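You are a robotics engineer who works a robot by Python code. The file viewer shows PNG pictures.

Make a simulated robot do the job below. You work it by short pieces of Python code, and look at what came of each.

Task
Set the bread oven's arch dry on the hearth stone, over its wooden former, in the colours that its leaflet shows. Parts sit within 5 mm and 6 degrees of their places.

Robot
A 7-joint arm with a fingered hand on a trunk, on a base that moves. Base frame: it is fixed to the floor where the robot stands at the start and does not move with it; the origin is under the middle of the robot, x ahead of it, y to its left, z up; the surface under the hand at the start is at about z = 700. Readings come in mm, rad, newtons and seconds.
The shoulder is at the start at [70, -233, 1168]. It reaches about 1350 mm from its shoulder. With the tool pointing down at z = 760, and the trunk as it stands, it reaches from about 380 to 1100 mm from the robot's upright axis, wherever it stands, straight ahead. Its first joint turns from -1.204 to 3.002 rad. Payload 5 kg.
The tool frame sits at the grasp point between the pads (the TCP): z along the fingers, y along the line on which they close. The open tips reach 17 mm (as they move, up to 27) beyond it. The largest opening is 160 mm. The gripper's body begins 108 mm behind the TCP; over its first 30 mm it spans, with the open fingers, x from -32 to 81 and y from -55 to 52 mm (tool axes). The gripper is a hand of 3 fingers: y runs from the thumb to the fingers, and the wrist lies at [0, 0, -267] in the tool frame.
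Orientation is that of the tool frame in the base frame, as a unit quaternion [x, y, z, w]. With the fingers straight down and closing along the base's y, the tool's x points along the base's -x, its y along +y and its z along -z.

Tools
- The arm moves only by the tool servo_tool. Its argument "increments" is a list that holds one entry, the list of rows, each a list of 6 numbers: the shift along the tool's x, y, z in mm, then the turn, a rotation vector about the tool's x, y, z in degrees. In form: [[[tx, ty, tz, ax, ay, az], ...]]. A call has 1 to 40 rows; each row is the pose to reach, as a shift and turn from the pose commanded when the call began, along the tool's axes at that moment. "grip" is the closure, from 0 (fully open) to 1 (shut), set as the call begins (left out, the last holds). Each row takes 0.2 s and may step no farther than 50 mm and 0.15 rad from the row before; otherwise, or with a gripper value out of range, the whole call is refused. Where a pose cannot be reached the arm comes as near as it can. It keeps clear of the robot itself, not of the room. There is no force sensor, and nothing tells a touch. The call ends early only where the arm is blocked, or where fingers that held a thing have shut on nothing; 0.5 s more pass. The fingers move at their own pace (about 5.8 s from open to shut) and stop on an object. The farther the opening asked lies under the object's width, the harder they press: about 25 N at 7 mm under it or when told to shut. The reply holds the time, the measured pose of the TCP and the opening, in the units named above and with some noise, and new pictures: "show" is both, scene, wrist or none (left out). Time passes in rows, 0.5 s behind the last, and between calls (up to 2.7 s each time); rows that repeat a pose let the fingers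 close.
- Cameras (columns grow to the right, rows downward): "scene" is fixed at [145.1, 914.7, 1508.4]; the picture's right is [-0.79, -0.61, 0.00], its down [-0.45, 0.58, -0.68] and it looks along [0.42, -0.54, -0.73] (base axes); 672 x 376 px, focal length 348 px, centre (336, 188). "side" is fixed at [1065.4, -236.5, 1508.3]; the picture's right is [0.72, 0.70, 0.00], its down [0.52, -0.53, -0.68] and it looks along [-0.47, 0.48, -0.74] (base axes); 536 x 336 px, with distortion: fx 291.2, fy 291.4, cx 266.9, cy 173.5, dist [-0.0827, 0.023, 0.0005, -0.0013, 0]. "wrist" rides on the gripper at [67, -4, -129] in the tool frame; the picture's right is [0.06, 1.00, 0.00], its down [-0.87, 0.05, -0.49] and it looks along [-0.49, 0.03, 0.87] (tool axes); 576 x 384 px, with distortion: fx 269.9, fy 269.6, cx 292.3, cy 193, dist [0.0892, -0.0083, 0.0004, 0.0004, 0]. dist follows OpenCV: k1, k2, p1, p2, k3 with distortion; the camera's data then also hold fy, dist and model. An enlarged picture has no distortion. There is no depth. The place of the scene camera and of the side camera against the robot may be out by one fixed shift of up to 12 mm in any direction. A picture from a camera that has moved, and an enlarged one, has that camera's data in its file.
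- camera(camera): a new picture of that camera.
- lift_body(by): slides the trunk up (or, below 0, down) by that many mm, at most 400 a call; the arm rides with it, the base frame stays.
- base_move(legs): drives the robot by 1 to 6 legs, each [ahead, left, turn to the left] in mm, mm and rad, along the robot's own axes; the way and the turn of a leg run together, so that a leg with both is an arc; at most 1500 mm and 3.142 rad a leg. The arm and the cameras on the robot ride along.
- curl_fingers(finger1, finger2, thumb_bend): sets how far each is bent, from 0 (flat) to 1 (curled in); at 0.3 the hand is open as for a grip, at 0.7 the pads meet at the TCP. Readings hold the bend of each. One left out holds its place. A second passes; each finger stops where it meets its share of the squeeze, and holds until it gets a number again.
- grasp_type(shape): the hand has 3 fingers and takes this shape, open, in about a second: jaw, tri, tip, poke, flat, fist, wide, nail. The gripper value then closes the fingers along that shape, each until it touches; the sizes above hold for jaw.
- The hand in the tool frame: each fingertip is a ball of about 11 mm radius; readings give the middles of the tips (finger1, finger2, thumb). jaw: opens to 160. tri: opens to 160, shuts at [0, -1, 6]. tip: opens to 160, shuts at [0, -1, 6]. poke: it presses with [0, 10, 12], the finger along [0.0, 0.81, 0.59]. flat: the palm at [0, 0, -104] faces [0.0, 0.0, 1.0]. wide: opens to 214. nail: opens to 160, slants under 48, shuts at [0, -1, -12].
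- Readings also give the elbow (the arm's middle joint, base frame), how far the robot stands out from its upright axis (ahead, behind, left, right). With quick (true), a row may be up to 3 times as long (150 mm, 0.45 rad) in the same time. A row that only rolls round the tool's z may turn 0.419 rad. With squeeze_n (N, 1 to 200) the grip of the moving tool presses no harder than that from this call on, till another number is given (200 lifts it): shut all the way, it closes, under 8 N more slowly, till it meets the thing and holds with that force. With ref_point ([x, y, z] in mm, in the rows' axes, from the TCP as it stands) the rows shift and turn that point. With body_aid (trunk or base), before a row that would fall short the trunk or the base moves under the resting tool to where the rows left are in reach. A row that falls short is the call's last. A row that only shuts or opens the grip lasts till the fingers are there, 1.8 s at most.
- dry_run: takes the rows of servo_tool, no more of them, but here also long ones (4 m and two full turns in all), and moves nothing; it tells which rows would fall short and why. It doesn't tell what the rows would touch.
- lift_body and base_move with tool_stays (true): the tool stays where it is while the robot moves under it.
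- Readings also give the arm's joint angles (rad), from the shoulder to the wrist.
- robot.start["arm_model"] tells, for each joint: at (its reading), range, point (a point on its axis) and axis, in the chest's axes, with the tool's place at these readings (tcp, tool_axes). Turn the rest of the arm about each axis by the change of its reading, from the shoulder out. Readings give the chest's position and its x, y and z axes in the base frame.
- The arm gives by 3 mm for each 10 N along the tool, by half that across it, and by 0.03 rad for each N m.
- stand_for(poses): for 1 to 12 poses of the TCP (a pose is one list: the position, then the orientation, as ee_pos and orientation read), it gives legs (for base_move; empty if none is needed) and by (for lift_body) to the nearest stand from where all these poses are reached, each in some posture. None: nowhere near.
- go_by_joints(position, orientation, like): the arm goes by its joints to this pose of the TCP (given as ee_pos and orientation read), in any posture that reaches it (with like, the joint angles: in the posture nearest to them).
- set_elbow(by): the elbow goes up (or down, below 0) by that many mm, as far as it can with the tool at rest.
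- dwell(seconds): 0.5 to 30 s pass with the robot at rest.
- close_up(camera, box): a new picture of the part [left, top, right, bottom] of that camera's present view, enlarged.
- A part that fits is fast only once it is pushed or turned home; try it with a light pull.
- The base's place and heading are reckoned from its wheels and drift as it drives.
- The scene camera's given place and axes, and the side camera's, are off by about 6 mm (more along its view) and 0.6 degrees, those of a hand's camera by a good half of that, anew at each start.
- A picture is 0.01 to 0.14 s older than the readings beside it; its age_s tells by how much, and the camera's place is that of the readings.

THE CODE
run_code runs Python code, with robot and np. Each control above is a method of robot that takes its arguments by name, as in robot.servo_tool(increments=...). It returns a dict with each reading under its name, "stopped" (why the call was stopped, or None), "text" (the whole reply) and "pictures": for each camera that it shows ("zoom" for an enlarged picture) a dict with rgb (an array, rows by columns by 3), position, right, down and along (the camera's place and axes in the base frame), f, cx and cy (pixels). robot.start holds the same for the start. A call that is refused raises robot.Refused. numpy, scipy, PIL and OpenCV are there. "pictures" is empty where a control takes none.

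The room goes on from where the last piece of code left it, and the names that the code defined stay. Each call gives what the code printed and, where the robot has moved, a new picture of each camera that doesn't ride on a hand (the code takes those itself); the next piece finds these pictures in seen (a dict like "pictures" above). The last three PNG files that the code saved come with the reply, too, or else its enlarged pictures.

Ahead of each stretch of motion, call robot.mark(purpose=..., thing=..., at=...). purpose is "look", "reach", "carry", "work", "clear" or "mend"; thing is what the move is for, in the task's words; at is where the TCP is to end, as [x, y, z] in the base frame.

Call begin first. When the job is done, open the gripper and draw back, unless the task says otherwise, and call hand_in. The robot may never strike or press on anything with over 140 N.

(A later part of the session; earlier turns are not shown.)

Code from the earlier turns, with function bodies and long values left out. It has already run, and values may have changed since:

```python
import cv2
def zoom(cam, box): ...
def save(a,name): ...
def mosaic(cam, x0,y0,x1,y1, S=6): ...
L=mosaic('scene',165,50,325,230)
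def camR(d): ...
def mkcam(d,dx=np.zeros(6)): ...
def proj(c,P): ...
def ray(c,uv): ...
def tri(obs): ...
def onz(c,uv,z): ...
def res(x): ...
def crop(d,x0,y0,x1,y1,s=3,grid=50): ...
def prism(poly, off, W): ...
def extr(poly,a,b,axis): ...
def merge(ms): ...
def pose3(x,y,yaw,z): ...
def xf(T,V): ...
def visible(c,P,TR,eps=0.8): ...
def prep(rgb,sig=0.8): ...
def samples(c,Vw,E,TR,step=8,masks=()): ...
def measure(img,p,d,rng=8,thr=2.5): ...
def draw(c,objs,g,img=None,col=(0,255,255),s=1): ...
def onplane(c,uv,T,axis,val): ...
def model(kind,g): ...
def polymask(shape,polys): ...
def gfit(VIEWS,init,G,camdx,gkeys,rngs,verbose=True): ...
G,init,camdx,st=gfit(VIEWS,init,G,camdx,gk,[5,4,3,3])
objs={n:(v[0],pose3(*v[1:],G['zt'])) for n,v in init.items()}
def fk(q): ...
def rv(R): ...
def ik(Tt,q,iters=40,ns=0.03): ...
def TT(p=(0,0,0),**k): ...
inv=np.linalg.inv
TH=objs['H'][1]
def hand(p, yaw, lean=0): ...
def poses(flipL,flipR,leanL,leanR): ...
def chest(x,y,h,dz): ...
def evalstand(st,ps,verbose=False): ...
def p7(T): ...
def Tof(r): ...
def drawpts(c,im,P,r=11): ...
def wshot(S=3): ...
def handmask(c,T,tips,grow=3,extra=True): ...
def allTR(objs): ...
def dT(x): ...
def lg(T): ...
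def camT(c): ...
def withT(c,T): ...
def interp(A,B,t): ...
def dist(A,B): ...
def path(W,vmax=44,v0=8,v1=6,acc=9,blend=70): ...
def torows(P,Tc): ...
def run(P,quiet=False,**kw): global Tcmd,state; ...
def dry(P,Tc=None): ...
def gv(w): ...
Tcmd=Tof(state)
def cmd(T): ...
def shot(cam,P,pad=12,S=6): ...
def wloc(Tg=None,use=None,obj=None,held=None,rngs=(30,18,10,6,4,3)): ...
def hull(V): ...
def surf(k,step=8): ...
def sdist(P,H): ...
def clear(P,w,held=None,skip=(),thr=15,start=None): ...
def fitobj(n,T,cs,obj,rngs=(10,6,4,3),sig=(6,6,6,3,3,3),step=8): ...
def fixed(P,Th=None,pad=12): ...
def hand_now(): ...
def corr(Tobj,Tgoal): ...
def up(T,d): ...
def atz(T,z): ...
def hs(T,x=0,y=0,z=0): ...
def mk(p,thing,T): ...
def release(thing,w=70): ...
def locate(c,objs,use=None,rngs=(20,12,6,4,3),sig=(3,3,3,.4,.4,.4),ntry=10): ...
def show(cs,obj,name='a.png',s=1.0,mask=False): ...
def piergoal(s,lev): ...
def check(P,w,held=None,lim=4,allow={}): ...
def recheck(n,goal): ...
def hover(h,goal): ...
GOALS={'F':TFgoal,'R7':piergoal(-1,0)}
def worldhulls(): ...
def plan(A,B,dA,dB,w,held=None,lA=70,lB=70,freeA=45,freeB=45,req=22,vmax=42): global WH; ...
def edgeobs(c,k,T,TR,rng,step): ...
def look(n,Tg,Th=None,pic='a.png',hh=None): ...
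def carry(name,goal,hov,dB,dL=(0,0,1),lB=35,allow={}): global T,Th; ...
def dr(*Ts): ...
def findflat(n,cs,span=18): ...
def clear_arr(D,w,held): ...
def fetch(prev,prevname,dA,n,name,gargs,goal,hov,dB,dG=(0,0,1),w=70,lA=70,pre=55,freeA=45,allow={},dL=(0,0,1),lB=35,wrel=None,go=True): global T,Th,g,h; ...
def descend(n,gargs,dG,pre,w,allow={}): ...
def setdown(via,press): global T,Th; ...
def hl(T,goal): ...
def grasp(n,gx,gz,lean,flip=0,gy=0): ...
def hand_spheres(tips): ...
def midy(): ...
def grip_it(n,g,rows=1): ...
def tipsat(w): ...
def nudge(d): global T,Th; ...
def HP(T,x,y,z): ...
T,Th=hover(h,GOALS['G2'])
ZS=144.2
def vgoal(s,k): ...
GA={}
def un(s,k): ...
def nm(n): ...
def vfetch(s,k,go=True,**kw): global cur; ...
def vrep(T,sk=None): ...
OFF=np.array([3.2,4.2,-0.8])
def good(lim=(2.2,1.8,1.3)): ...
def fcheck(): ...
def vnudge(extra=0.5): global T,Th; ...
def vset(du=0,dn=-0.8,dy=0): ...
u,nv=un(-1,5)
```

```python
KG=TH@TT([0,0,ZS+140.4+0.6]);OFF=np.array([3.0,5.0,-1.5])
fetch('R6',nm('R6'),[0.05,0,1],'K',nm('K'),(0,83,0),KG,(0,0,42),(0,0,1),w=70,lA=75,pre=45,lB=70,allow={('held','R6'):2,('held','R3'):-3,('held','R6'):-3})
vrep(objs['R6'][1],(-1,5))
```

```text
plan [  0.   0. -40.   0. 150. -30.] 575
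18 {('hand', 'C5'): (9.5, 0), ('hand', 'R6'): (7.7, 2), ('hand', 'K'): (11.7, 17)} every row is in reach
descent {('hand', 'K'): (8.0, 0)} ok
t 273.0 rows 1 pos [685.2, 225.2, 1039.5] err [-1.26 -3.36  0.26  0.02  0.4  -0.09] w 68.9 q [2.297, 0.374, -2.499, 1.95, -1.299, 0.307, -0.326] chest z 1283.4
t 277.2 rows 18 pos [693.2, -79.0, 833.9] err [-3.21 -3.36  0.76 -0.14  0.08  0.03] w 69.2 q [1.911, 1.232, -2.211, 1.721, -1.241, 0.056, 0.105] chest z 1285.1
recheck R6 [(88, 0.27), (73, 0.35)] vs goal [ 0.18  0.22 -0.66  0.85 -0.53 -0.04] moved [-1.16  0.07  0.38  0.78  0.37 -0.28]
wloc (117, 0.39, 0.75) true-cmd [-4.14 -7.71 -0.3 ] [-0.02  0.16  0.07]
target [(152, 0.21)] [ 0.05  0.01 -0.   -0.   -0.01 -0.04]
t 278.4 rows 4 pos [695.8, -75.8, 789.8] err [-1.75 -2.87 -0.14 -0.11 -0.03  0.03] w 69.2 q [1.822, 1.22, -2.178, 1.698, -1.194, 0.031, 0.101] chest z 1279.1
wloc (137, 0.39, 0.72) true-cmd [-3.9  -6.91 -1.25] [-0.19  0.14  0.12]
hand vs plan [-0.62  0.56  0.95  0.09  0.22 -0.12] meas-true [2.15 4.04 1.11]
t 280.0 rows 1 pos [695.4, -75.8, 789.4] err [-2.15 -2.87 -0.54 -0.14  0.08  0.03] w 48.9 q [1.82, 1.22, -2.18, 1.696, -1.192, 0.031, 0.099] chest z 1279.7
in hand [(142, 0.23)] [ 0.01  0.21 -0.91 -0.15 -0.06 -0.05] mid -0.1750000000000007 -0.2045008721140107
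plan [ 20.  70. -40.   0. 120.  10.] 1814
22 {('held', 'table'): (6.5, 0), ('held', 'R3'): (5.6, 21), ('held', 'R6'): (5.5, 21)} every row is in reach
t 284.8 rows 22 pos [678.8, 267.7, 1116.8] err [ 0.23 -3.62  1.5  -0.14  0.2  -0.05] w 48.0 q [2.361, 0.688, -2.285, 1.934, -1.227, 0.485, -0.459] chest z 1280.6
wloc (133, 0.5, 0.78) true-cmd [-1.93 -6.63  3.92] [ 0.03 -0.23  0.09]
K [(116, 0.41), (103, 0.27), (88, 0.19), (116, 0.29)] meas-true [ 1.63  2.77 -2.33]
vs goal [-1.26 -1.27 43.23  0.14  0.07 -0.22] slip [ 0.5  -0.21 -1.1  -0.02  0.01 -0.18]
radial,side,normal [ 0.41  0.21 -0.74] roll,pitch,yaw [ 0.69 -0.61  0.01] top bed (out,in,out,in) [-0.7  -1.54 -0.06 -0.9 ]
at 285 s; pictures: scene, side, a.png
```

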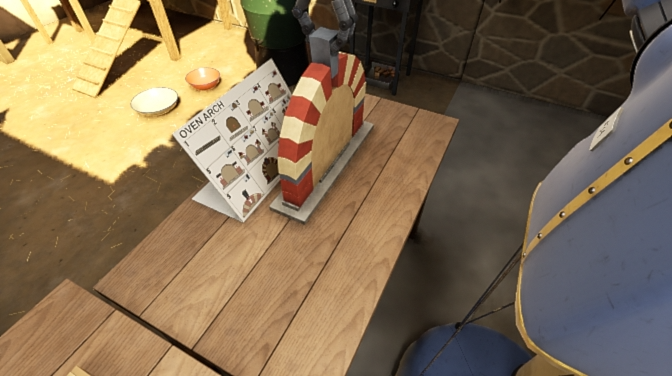

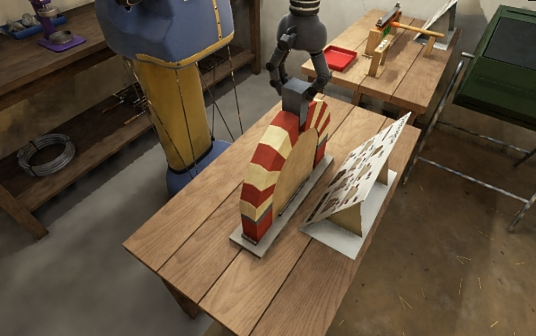

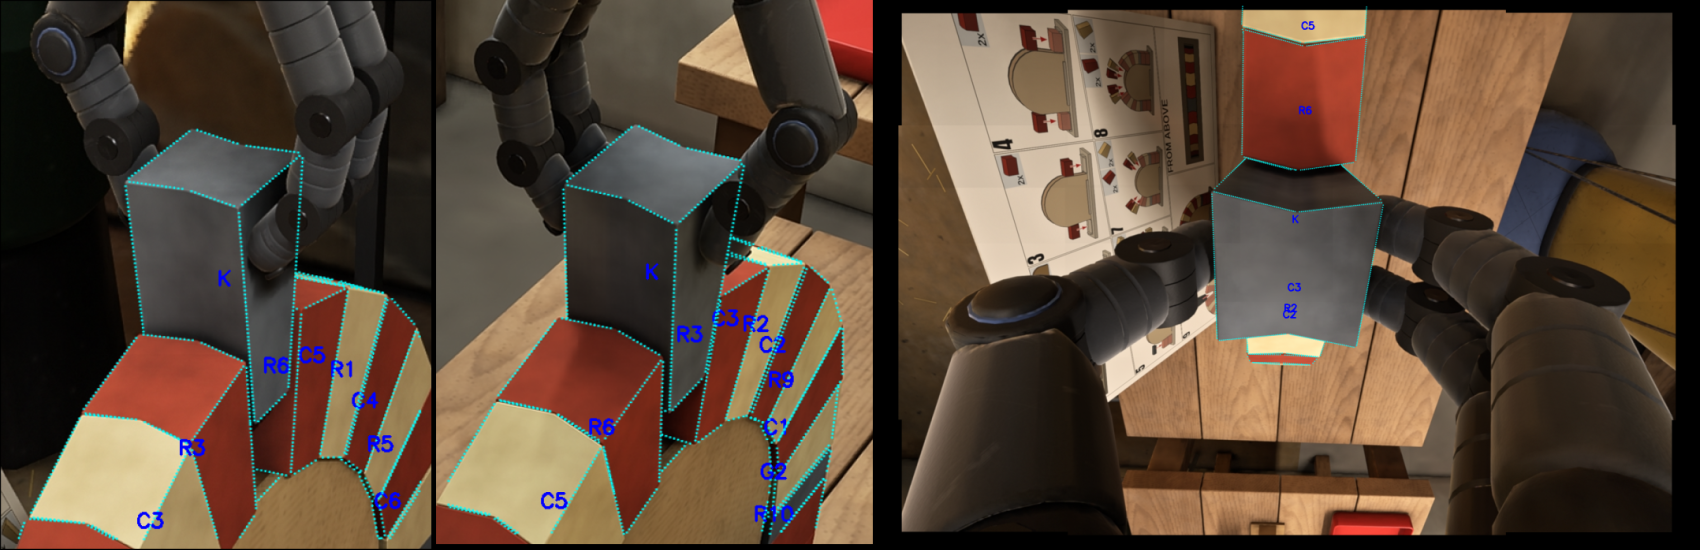

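```python
hh=inv(Th)@T
P=path([Tcmd,corr(T,hs(KG,-.2,-.3,30)),corr(T,hs(KG,-.2,-.3,-1.0))],vmax=9,v0=5,v1=2,blend=6);print(len(P),dry(P))
run(P)
T,Th=look('K',hand_now()@hh);print('vs goal',hl(T,KG),'slip',lg(inv(hh)@inv(Th)@T))
```

```text
7 every row is in reach
fingertips at the last pose, as now bent (base frame): [[644.0, 249.0, 1066.0], [638.0, 278.0, 1066.0], [711.0, 277.0, 1067.0]]
t 286.6 rows 7 pos [676.8, 268.5, 1074.0] err [-0.42 -3.53  2.92  0.04 -0.05 -0.2 ] w 48.0 q [2.299, 0.703, -2.278, 1.955, -1.199, 0.414, -0.435] chest z 1280.0
wloc (196, 0.59, 0.67) true-cmd [-1.9  -5.8   4.85] [ 0.03 -0.46 -0.01]
K [(60, 0.29), (83, 0.18), (66, 0.28), (171, 0.45)] meas-true [ 1.27  1.69 -0.97]
vs goal [ 0.54 -0.32  0.01 -0.1  -0.07  0.12] slip [-0.73 -0.25  0.94 -0.2   0.1   0.16]
at 287 s; pictures: scene, side, a.png
```

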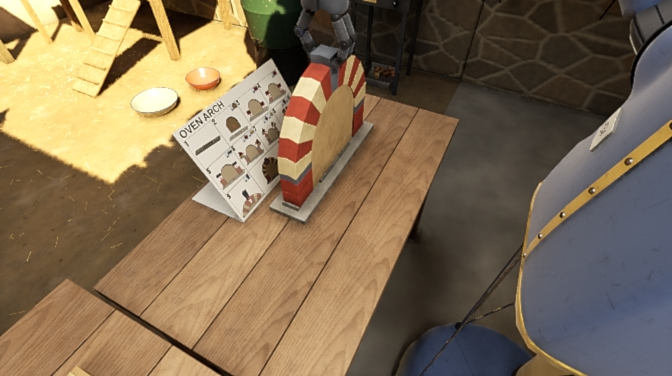

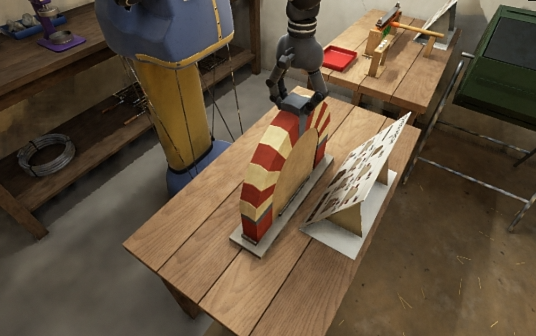

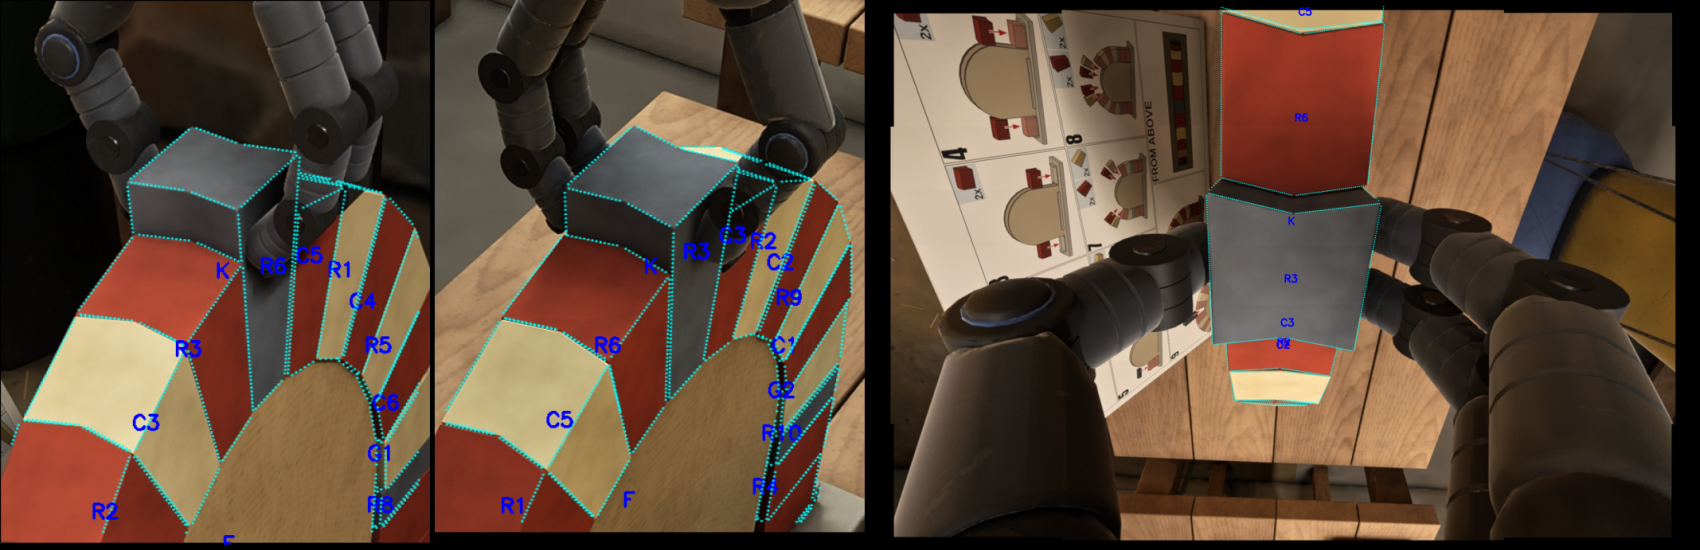

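```python
E=hs(Tcmd,0,170,75)
P=path([Tcmd,up(Tcmd,75),E],vmax=25,blend=25);check(P,70)
mk('clear','grey keystone',E);run([Tcmd],grip=gv(72));run(P,grip=0)
cs=fixed(xf(TH,np.array([[-260,-60,0],[260,60,0],[-260,60,0],[260,-60,0],[0,0,395],[-200,0,300],[200,0,300]])),pad=8)
for n in GOALS:
    T_,stt,sd=fitobj(n,objs[n][1],cs,objs,rngs=(5,3,2),sig=(1.5,1.5,1.5,1,1,1));e=hl(T_,GOALS[n]);print(n,e,round(float(np.linalg.norm(e[:3])),1),stt)
T_,stt,sd=fitobj('H',TH,cs,objs,rngs=(3,2),sig=(1.5,1.5,1.5,1,1,1));print('hearth',hl(T_,TH),stt)
save(cs[0]['rgb'],'a.png');save(cs[1]['rgb'],'b.png')
L2=mosaic('scene',165,50,325,230);save(np.hstack([cv2.resize(x,None,fx=.6,fy=.6) for x in (L['rgb'],L2['rgb']//2+L['rgb']//2)]),'c.png')
```

```text
12 {('hand', 'R3'): (8.7, 1), ('hand', 'R6'): (8.6, 1), ('hand', 'K'): (6.9, 2)} every row is in reach
t 287.8 rows 1 pos [677.0, 270.6, 1071.2] err [-0.22 -1.43  0.12  0.12  0.03 -0.36] w 71.1 q [2.295, 0.705, -2.278, 1.957, -1.196, 0.41, -0.435] chest z 1279.1
t 290.6 rows 12 pos [508.7, 239.5, 1147.1] err [-1.47 -1.03  1.02  0.04 -0.05 -0.36] w 159.4 q [2.517, 0.864, -2.189, 2.321, -1.297, 0.511, -0.229] chest z 1281.1
F [ 0.24  0.24  0.32 -0.05  0.04 -0.05] 0.5 [(54, 0.11), (39, 0.19)]
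R7 [ 0.72 -0.02  0.58  0.76 -0.4  -0.1 ] 0.9 [(26, 0.33), (60, 0.18)]
R4 [-0.18 -0.22  0.81 -1.06  0.68 -0.35] 0.9 [(62, 0.11), (23, 0.3)]
R10 [-0.02  0.09  0.96 -0.52  0.46 -0.1 ] 1.0 [(75, 0.27), (23, 0.25)]
R8 [ 0.7  -0.12  0.65 -0.34 -0.76 -0.12] 1.0 [(36, 0.59), (46, 0.32)]
G1 [-0.56 -1.06  0.23 -2.41 -0.09 -0.2 ] 1.2 [(18, 0.14), (53, 0.24)]
G2 [-1.11 -0.33  0.24 -1.16  0.33  0.2 ] 1.2 [(36, 0.4), (28, 0.34)]
C1 [ 2.01  0.86  0.6   0.46 -0.68  0.51] 2.3 [(81, 0.3), (35, 0.64)]
R9 [ 1.55  0.47  0.68  0.08 -0.58  0.38] 1.8 [(76, 0.3), (37, 0.27)]
C6 [-3.86 -0.29  1.38  0.04  0.95 -0.22] 4.1 [(34, 0.36), (78, 0.37)]
R5 [-2.01 -0.4   0.62 -0.32  1.04 -0.04] 2.1 [(43, 0.1), (66, 0.52)]
C4 [-0.94 -0.26 -0.73  0.37  0.61  0.2 ] 1.2 [(31, 0.35), (80, 0.31)]
C2 [ 0.42  0.23 -0.23 -0.3   0.04  0.29] 0.5 [(82, 0.2), (27, 0.34)]
R2 [-0.33  0.19 -0.2  -0.43  0.49 -0.01] 0.4 [(81, 0.27), (54, 0.17)]
R1 [-0.77 -0.76 -0.63  0.17 -0.23  0.02] 1.3 [(49, 0.1), (76, 0.33)]
C5 [-0.99 -0.71 -0.09  0.4   0.22 -0.22] 1.2 [(38, 0.52), (79, 0.17)]
C3 [ 0.71  0.62 -0.07 -0.22  0.09  0.15] 0.9 [(84, 0.13), (65, 0.29)]
R3 [ 0.75  0.3  -0.03 -0.2   0.38  0.35] 0.8 [(65, 0.2), (33, 0.28)]
R6 [-0.44 -0.11 -0.07 -0.12  0.11 -0.8 ] 0.5 [(56, 0.24), (68, 0.69)]
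K [ 0.11 -0.33 -0.17 -0.13  0.17  0.11] 0.4 [(83, 0.3), (102, 0.24)]
hearth [-0.11 -0.07 -0.03 -0.12  0.    0.  ] [(228, 0.27), (236, 0.16)]
at 291 s; pictures: scene, side, a.png, b.png, c.png
```

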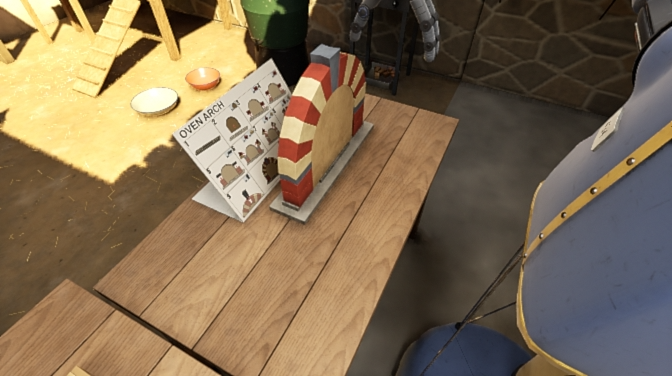

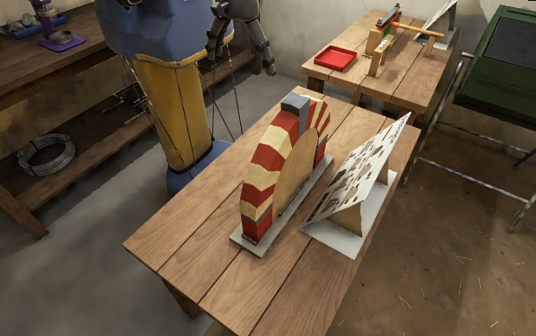

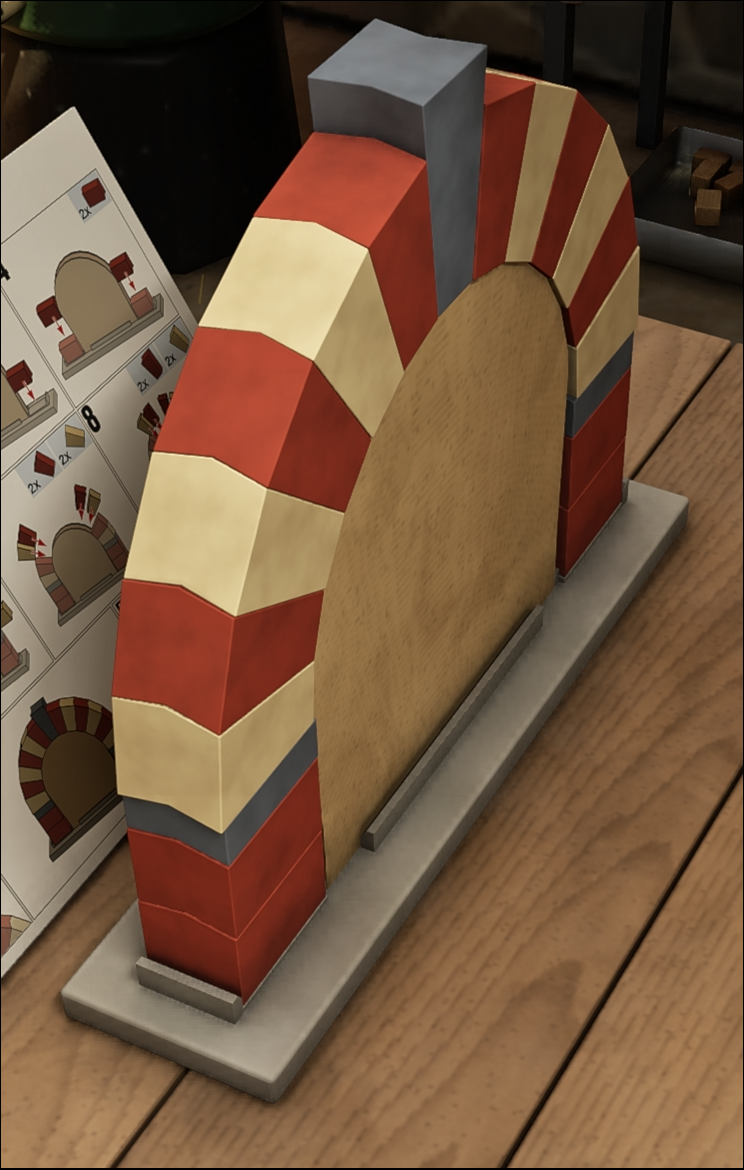

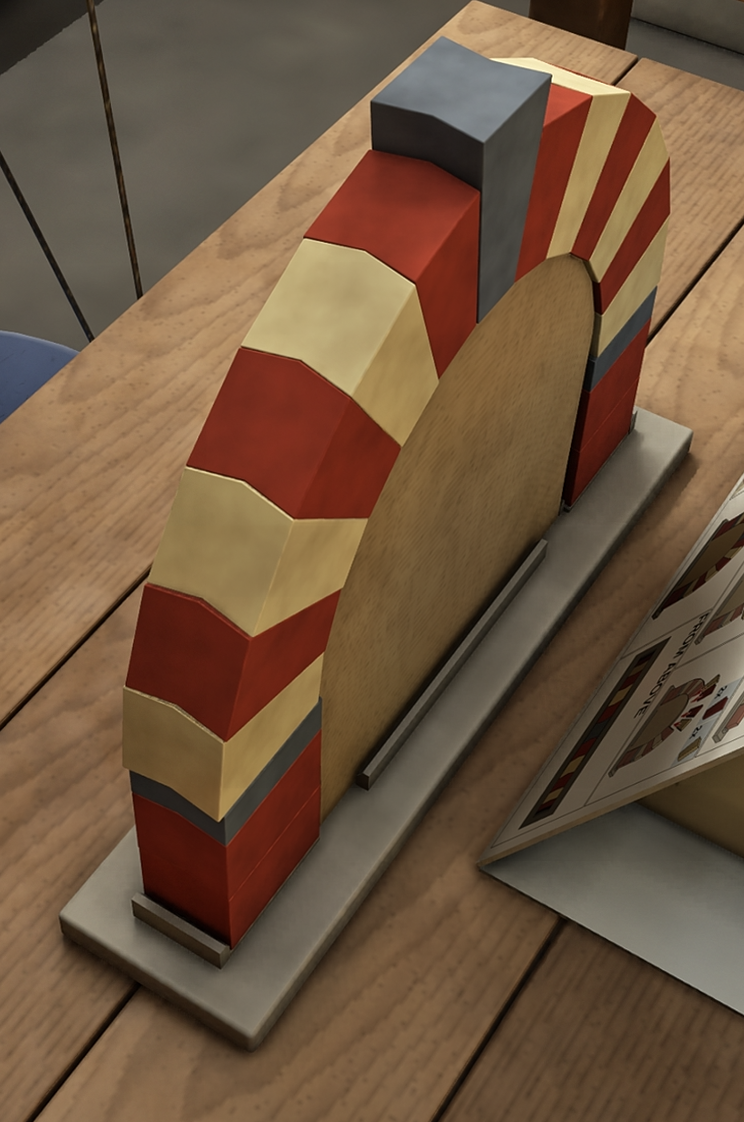

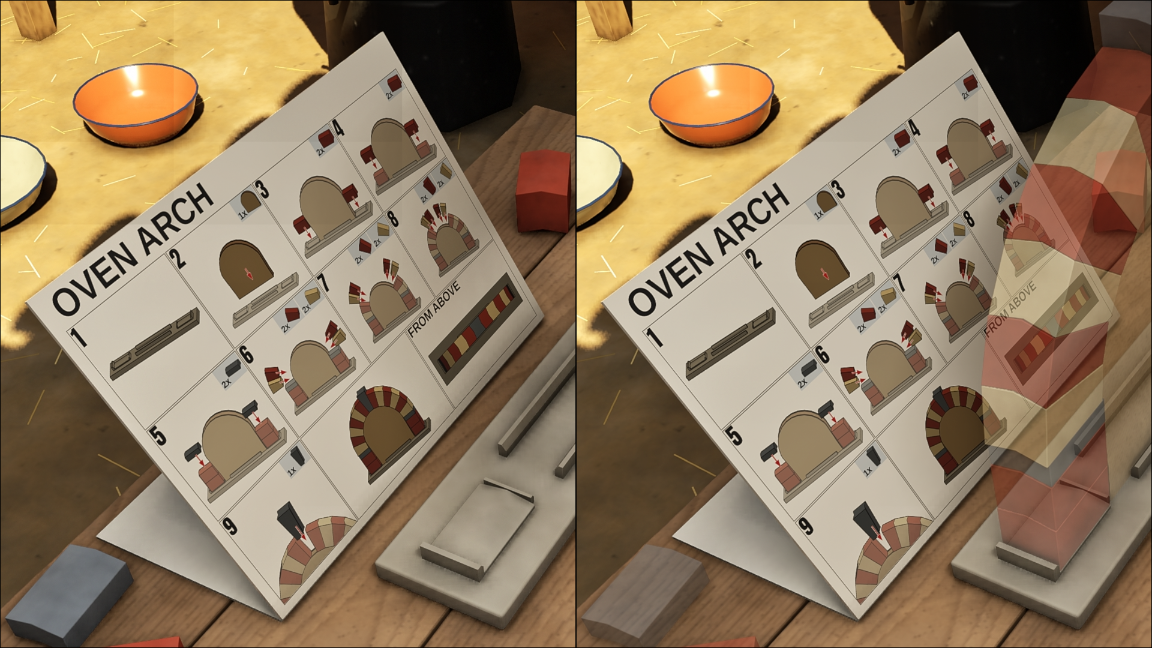

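```python
for n in('C6','C1','G1','R5','G2','R9'):
    s_=np.sign(xf(inv(TH),GOALS[n][:3,3])[0,0])
    for x0 in(1,3,5):
        if n[0]=='G':x0-=3
        T_,stt,sd=fitobj(n,hs(GOALS[n],s_*x0,0,0.2),cs,objs,rngs=(4,3,2),sig=(3,2,.3,.3,.1,1),step=4);print(n,x0,hl(T_,GOALS[n]),stt)
        if x0 in(3,0):keep=T_
    objs[n]=(objs[n][0],keep)
im=crop(cs[1]['rgb'],90,560,370,980,3,0);im2=crop(draw(cs[1],objs,G),90,560,370,980,3,0);save(np.clip(np.hstack([im,im2])*1.6,0,255),'a.png')
im=crop(cs[0]['rgb'],530,150,680,480,4,0);im2=crop(draw(cs[0],objs,G),530,150,680,480,4,0);save(np.clip(np.hstack([im,im2])*1.5,0,255),'b.png')
```

```text
C6 1 [-3.9  -0.28  1.34  0.04  1.09 -0.15] [(70, 0.47), (162, 0.33)]
C6 3 [-2.62  0.23  0.03 -0.03 -0.51 -0.45] [(77, 0.41), (162, 0.16)]
C6 5 [-2.63  0.22  0.04 -0.02 -0.51 -0.44] [(77, 0.48), (162, 0.15)]
C1 1 [ 1.93  0.78  0.49  0.42 -0.68  0.49] [(167, 0.3), (71, 0.68)]
C1 3 [ 1.93  0.76  0.45  0.41 -0.71  0.5 ] [(167, 0.28), (74, 0.62)]
C1 5 [ 1.93  0.77  0.45  0.43 -0.67  0.37] [(167, 0.33), (75, 0.55)]
G1 -2 [-0.66 -1.03  0.44 -2.13  0.   -0.16] [(56, 0.3), (109, 0.3)]
G1 0 [-0.66 -1.03  0.43 -2.14  0.   -0.15] [(56, 0.3), (109, 0.32)]
G1 2 [-0.67 -1.04  0.43 -2.14  0.   -0.15] [(56, 0.31), (109, 0.31)]
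R5 1 [-2.01 -0.39  0.61 -0.32  1.06 -0.06] [(85, 0.11), (134, 0.48)]
R5 3 [-2.43 -0.45  0.46 -0.15 -0.4   0.06] [(85, 0.24), (166, 0.24)]
R5 5 [-2.44 -0.45  0.46 -0.15 -0.4   0.06] [(85, 0.23), (166, 0.25)]
G2 -2 [-0.73  0.44  0.24  0.26 -0.01 -0.06] [(110, 0.32), (56, 0.52)]
G2 0 [-0.69  0.39  0.28  0.17 -0.01 -0.07] [(110, 0.33), (56, 0.45)]
G2 2 [ 0.39  0.96  0.18  1.06  0.7  -0.35] [(123, 0.24), (53, 0.72)]
R9 1 [ 1.65  0.48  0.7   0.08 -0.65  0.44] [(160, 0.29), (74, 0.28)]
R9 3 [1.7  0.53 0.5  0.1  0.02 0.47] [(169, 0.34), (82, 0.2)]
R9 5 [ 1.31  0.36  0.33 -0.2   0.97  0.36] [(154, 0.33), (80, 0.12)]
at 291 s; pictures: a.png, b.png
```

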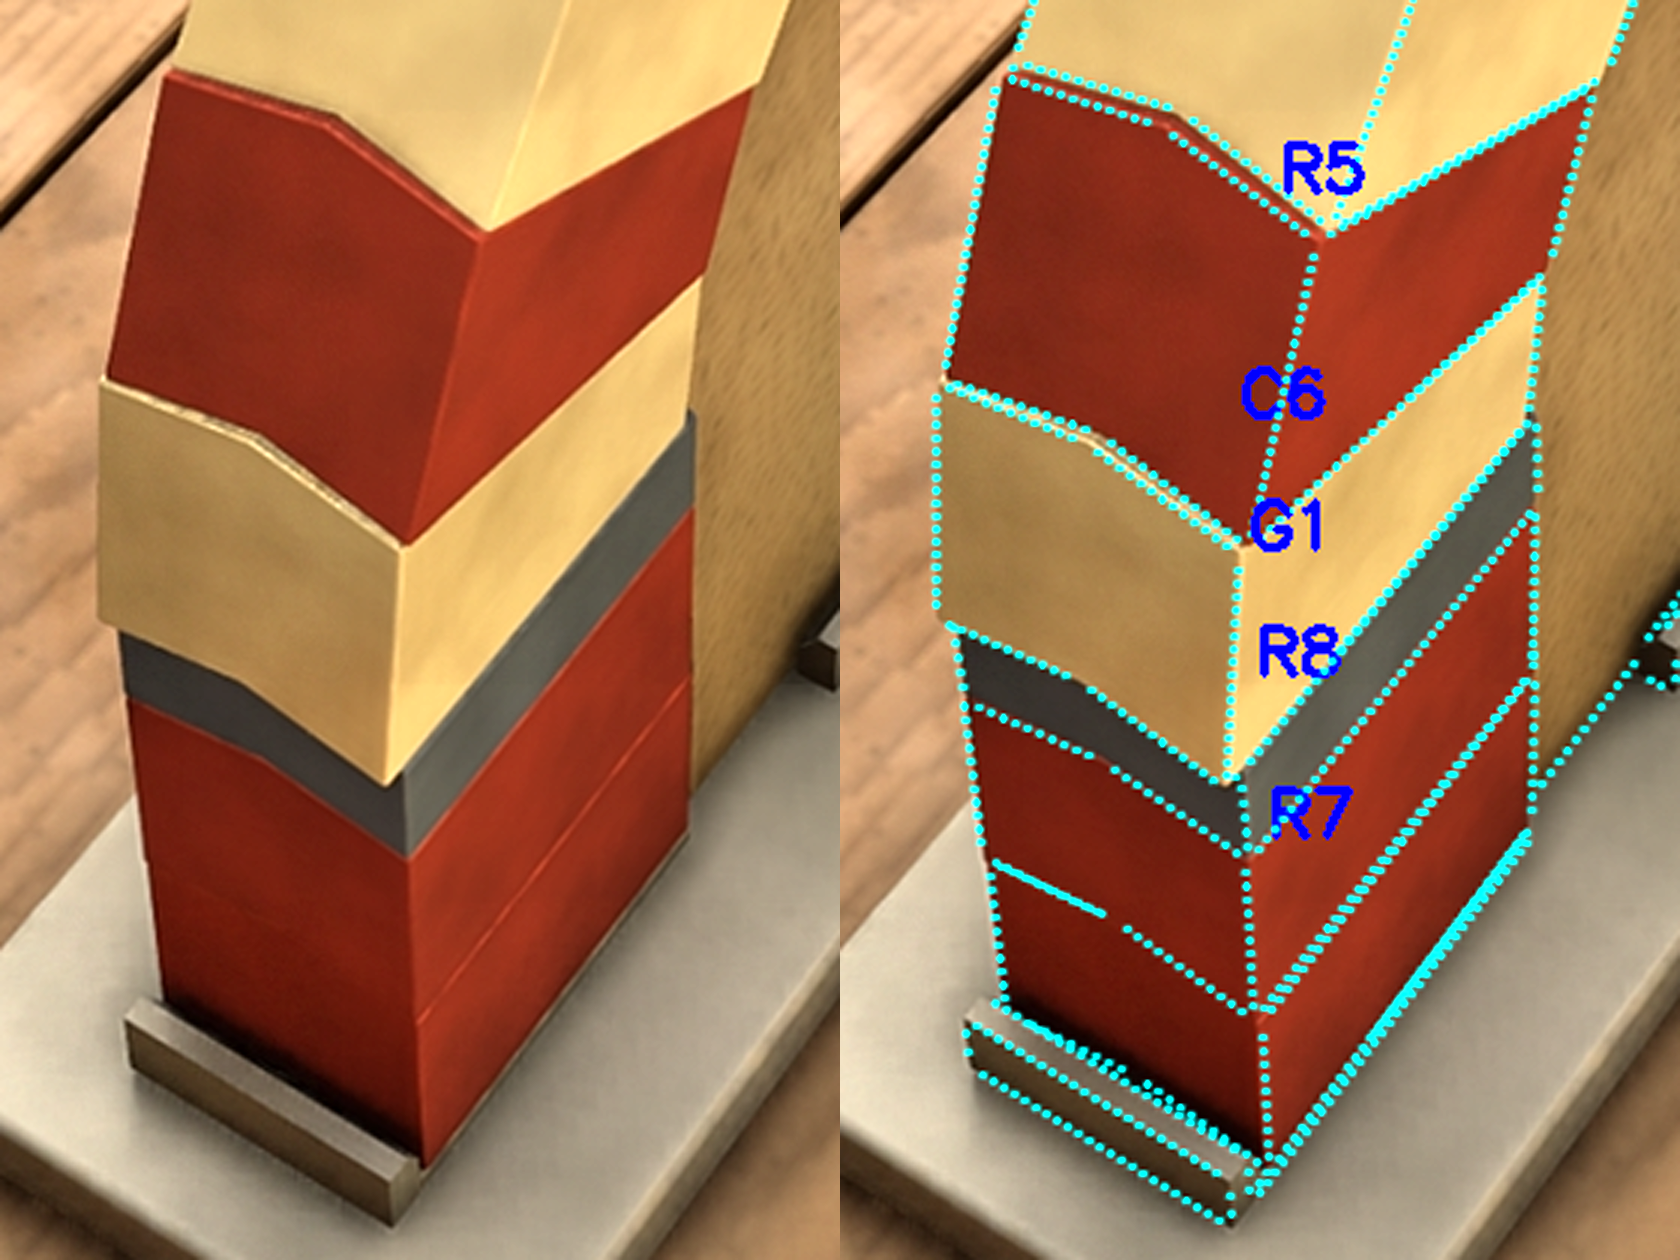

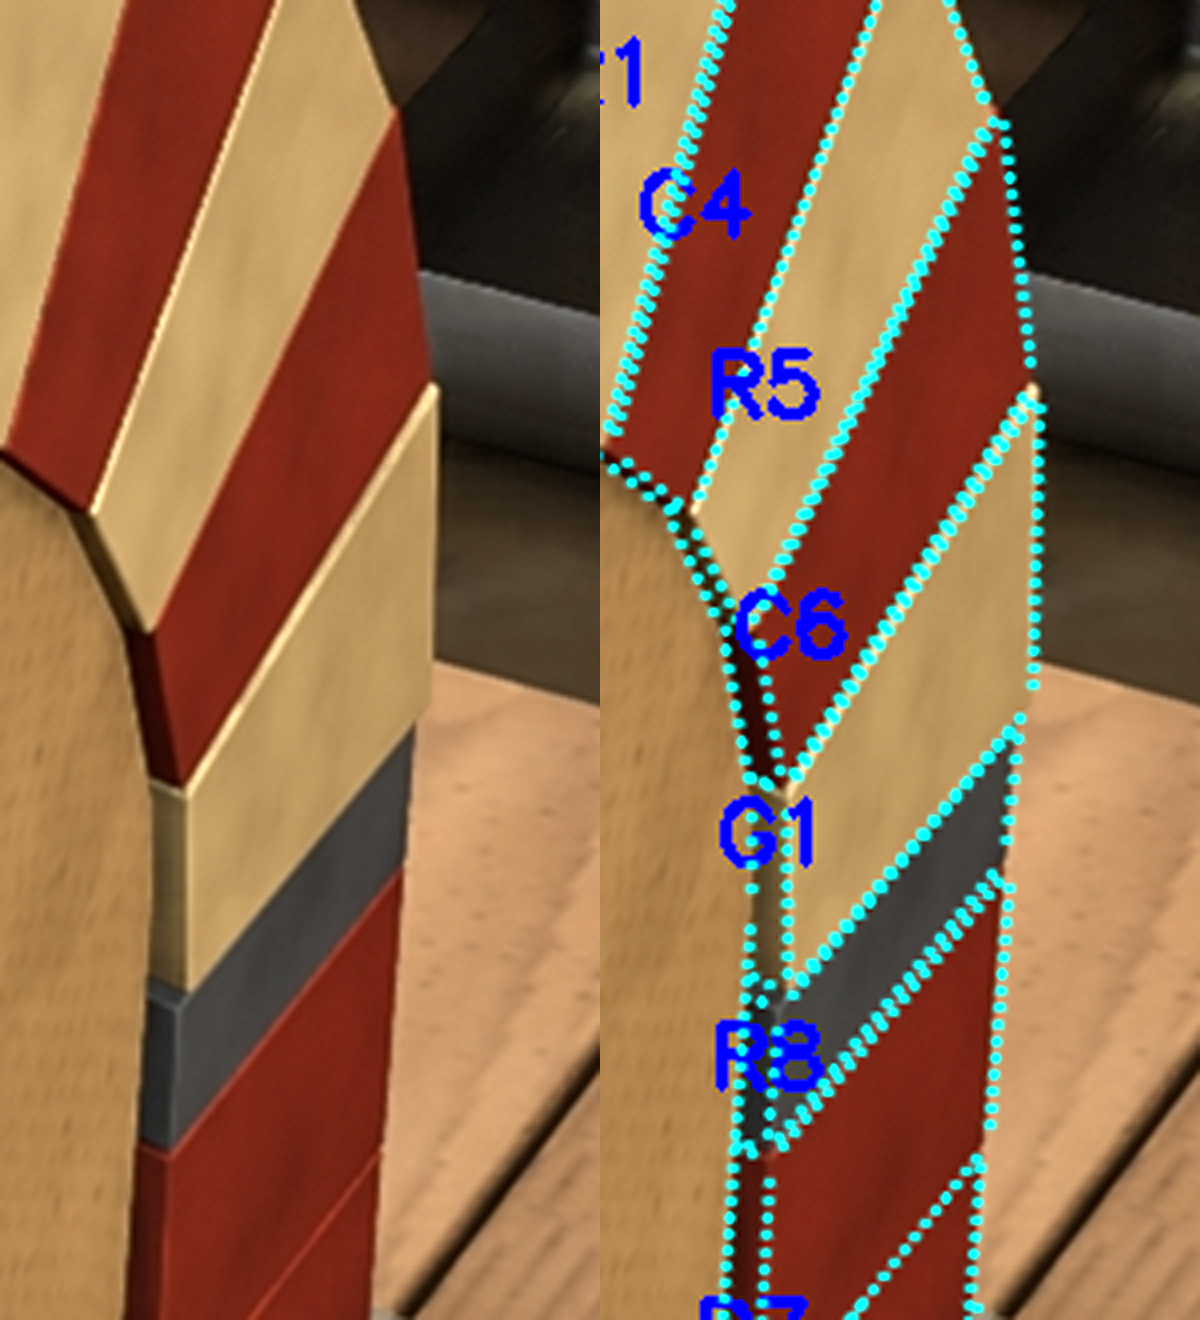

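Request:
hand_in()

```text
Handed in.
```

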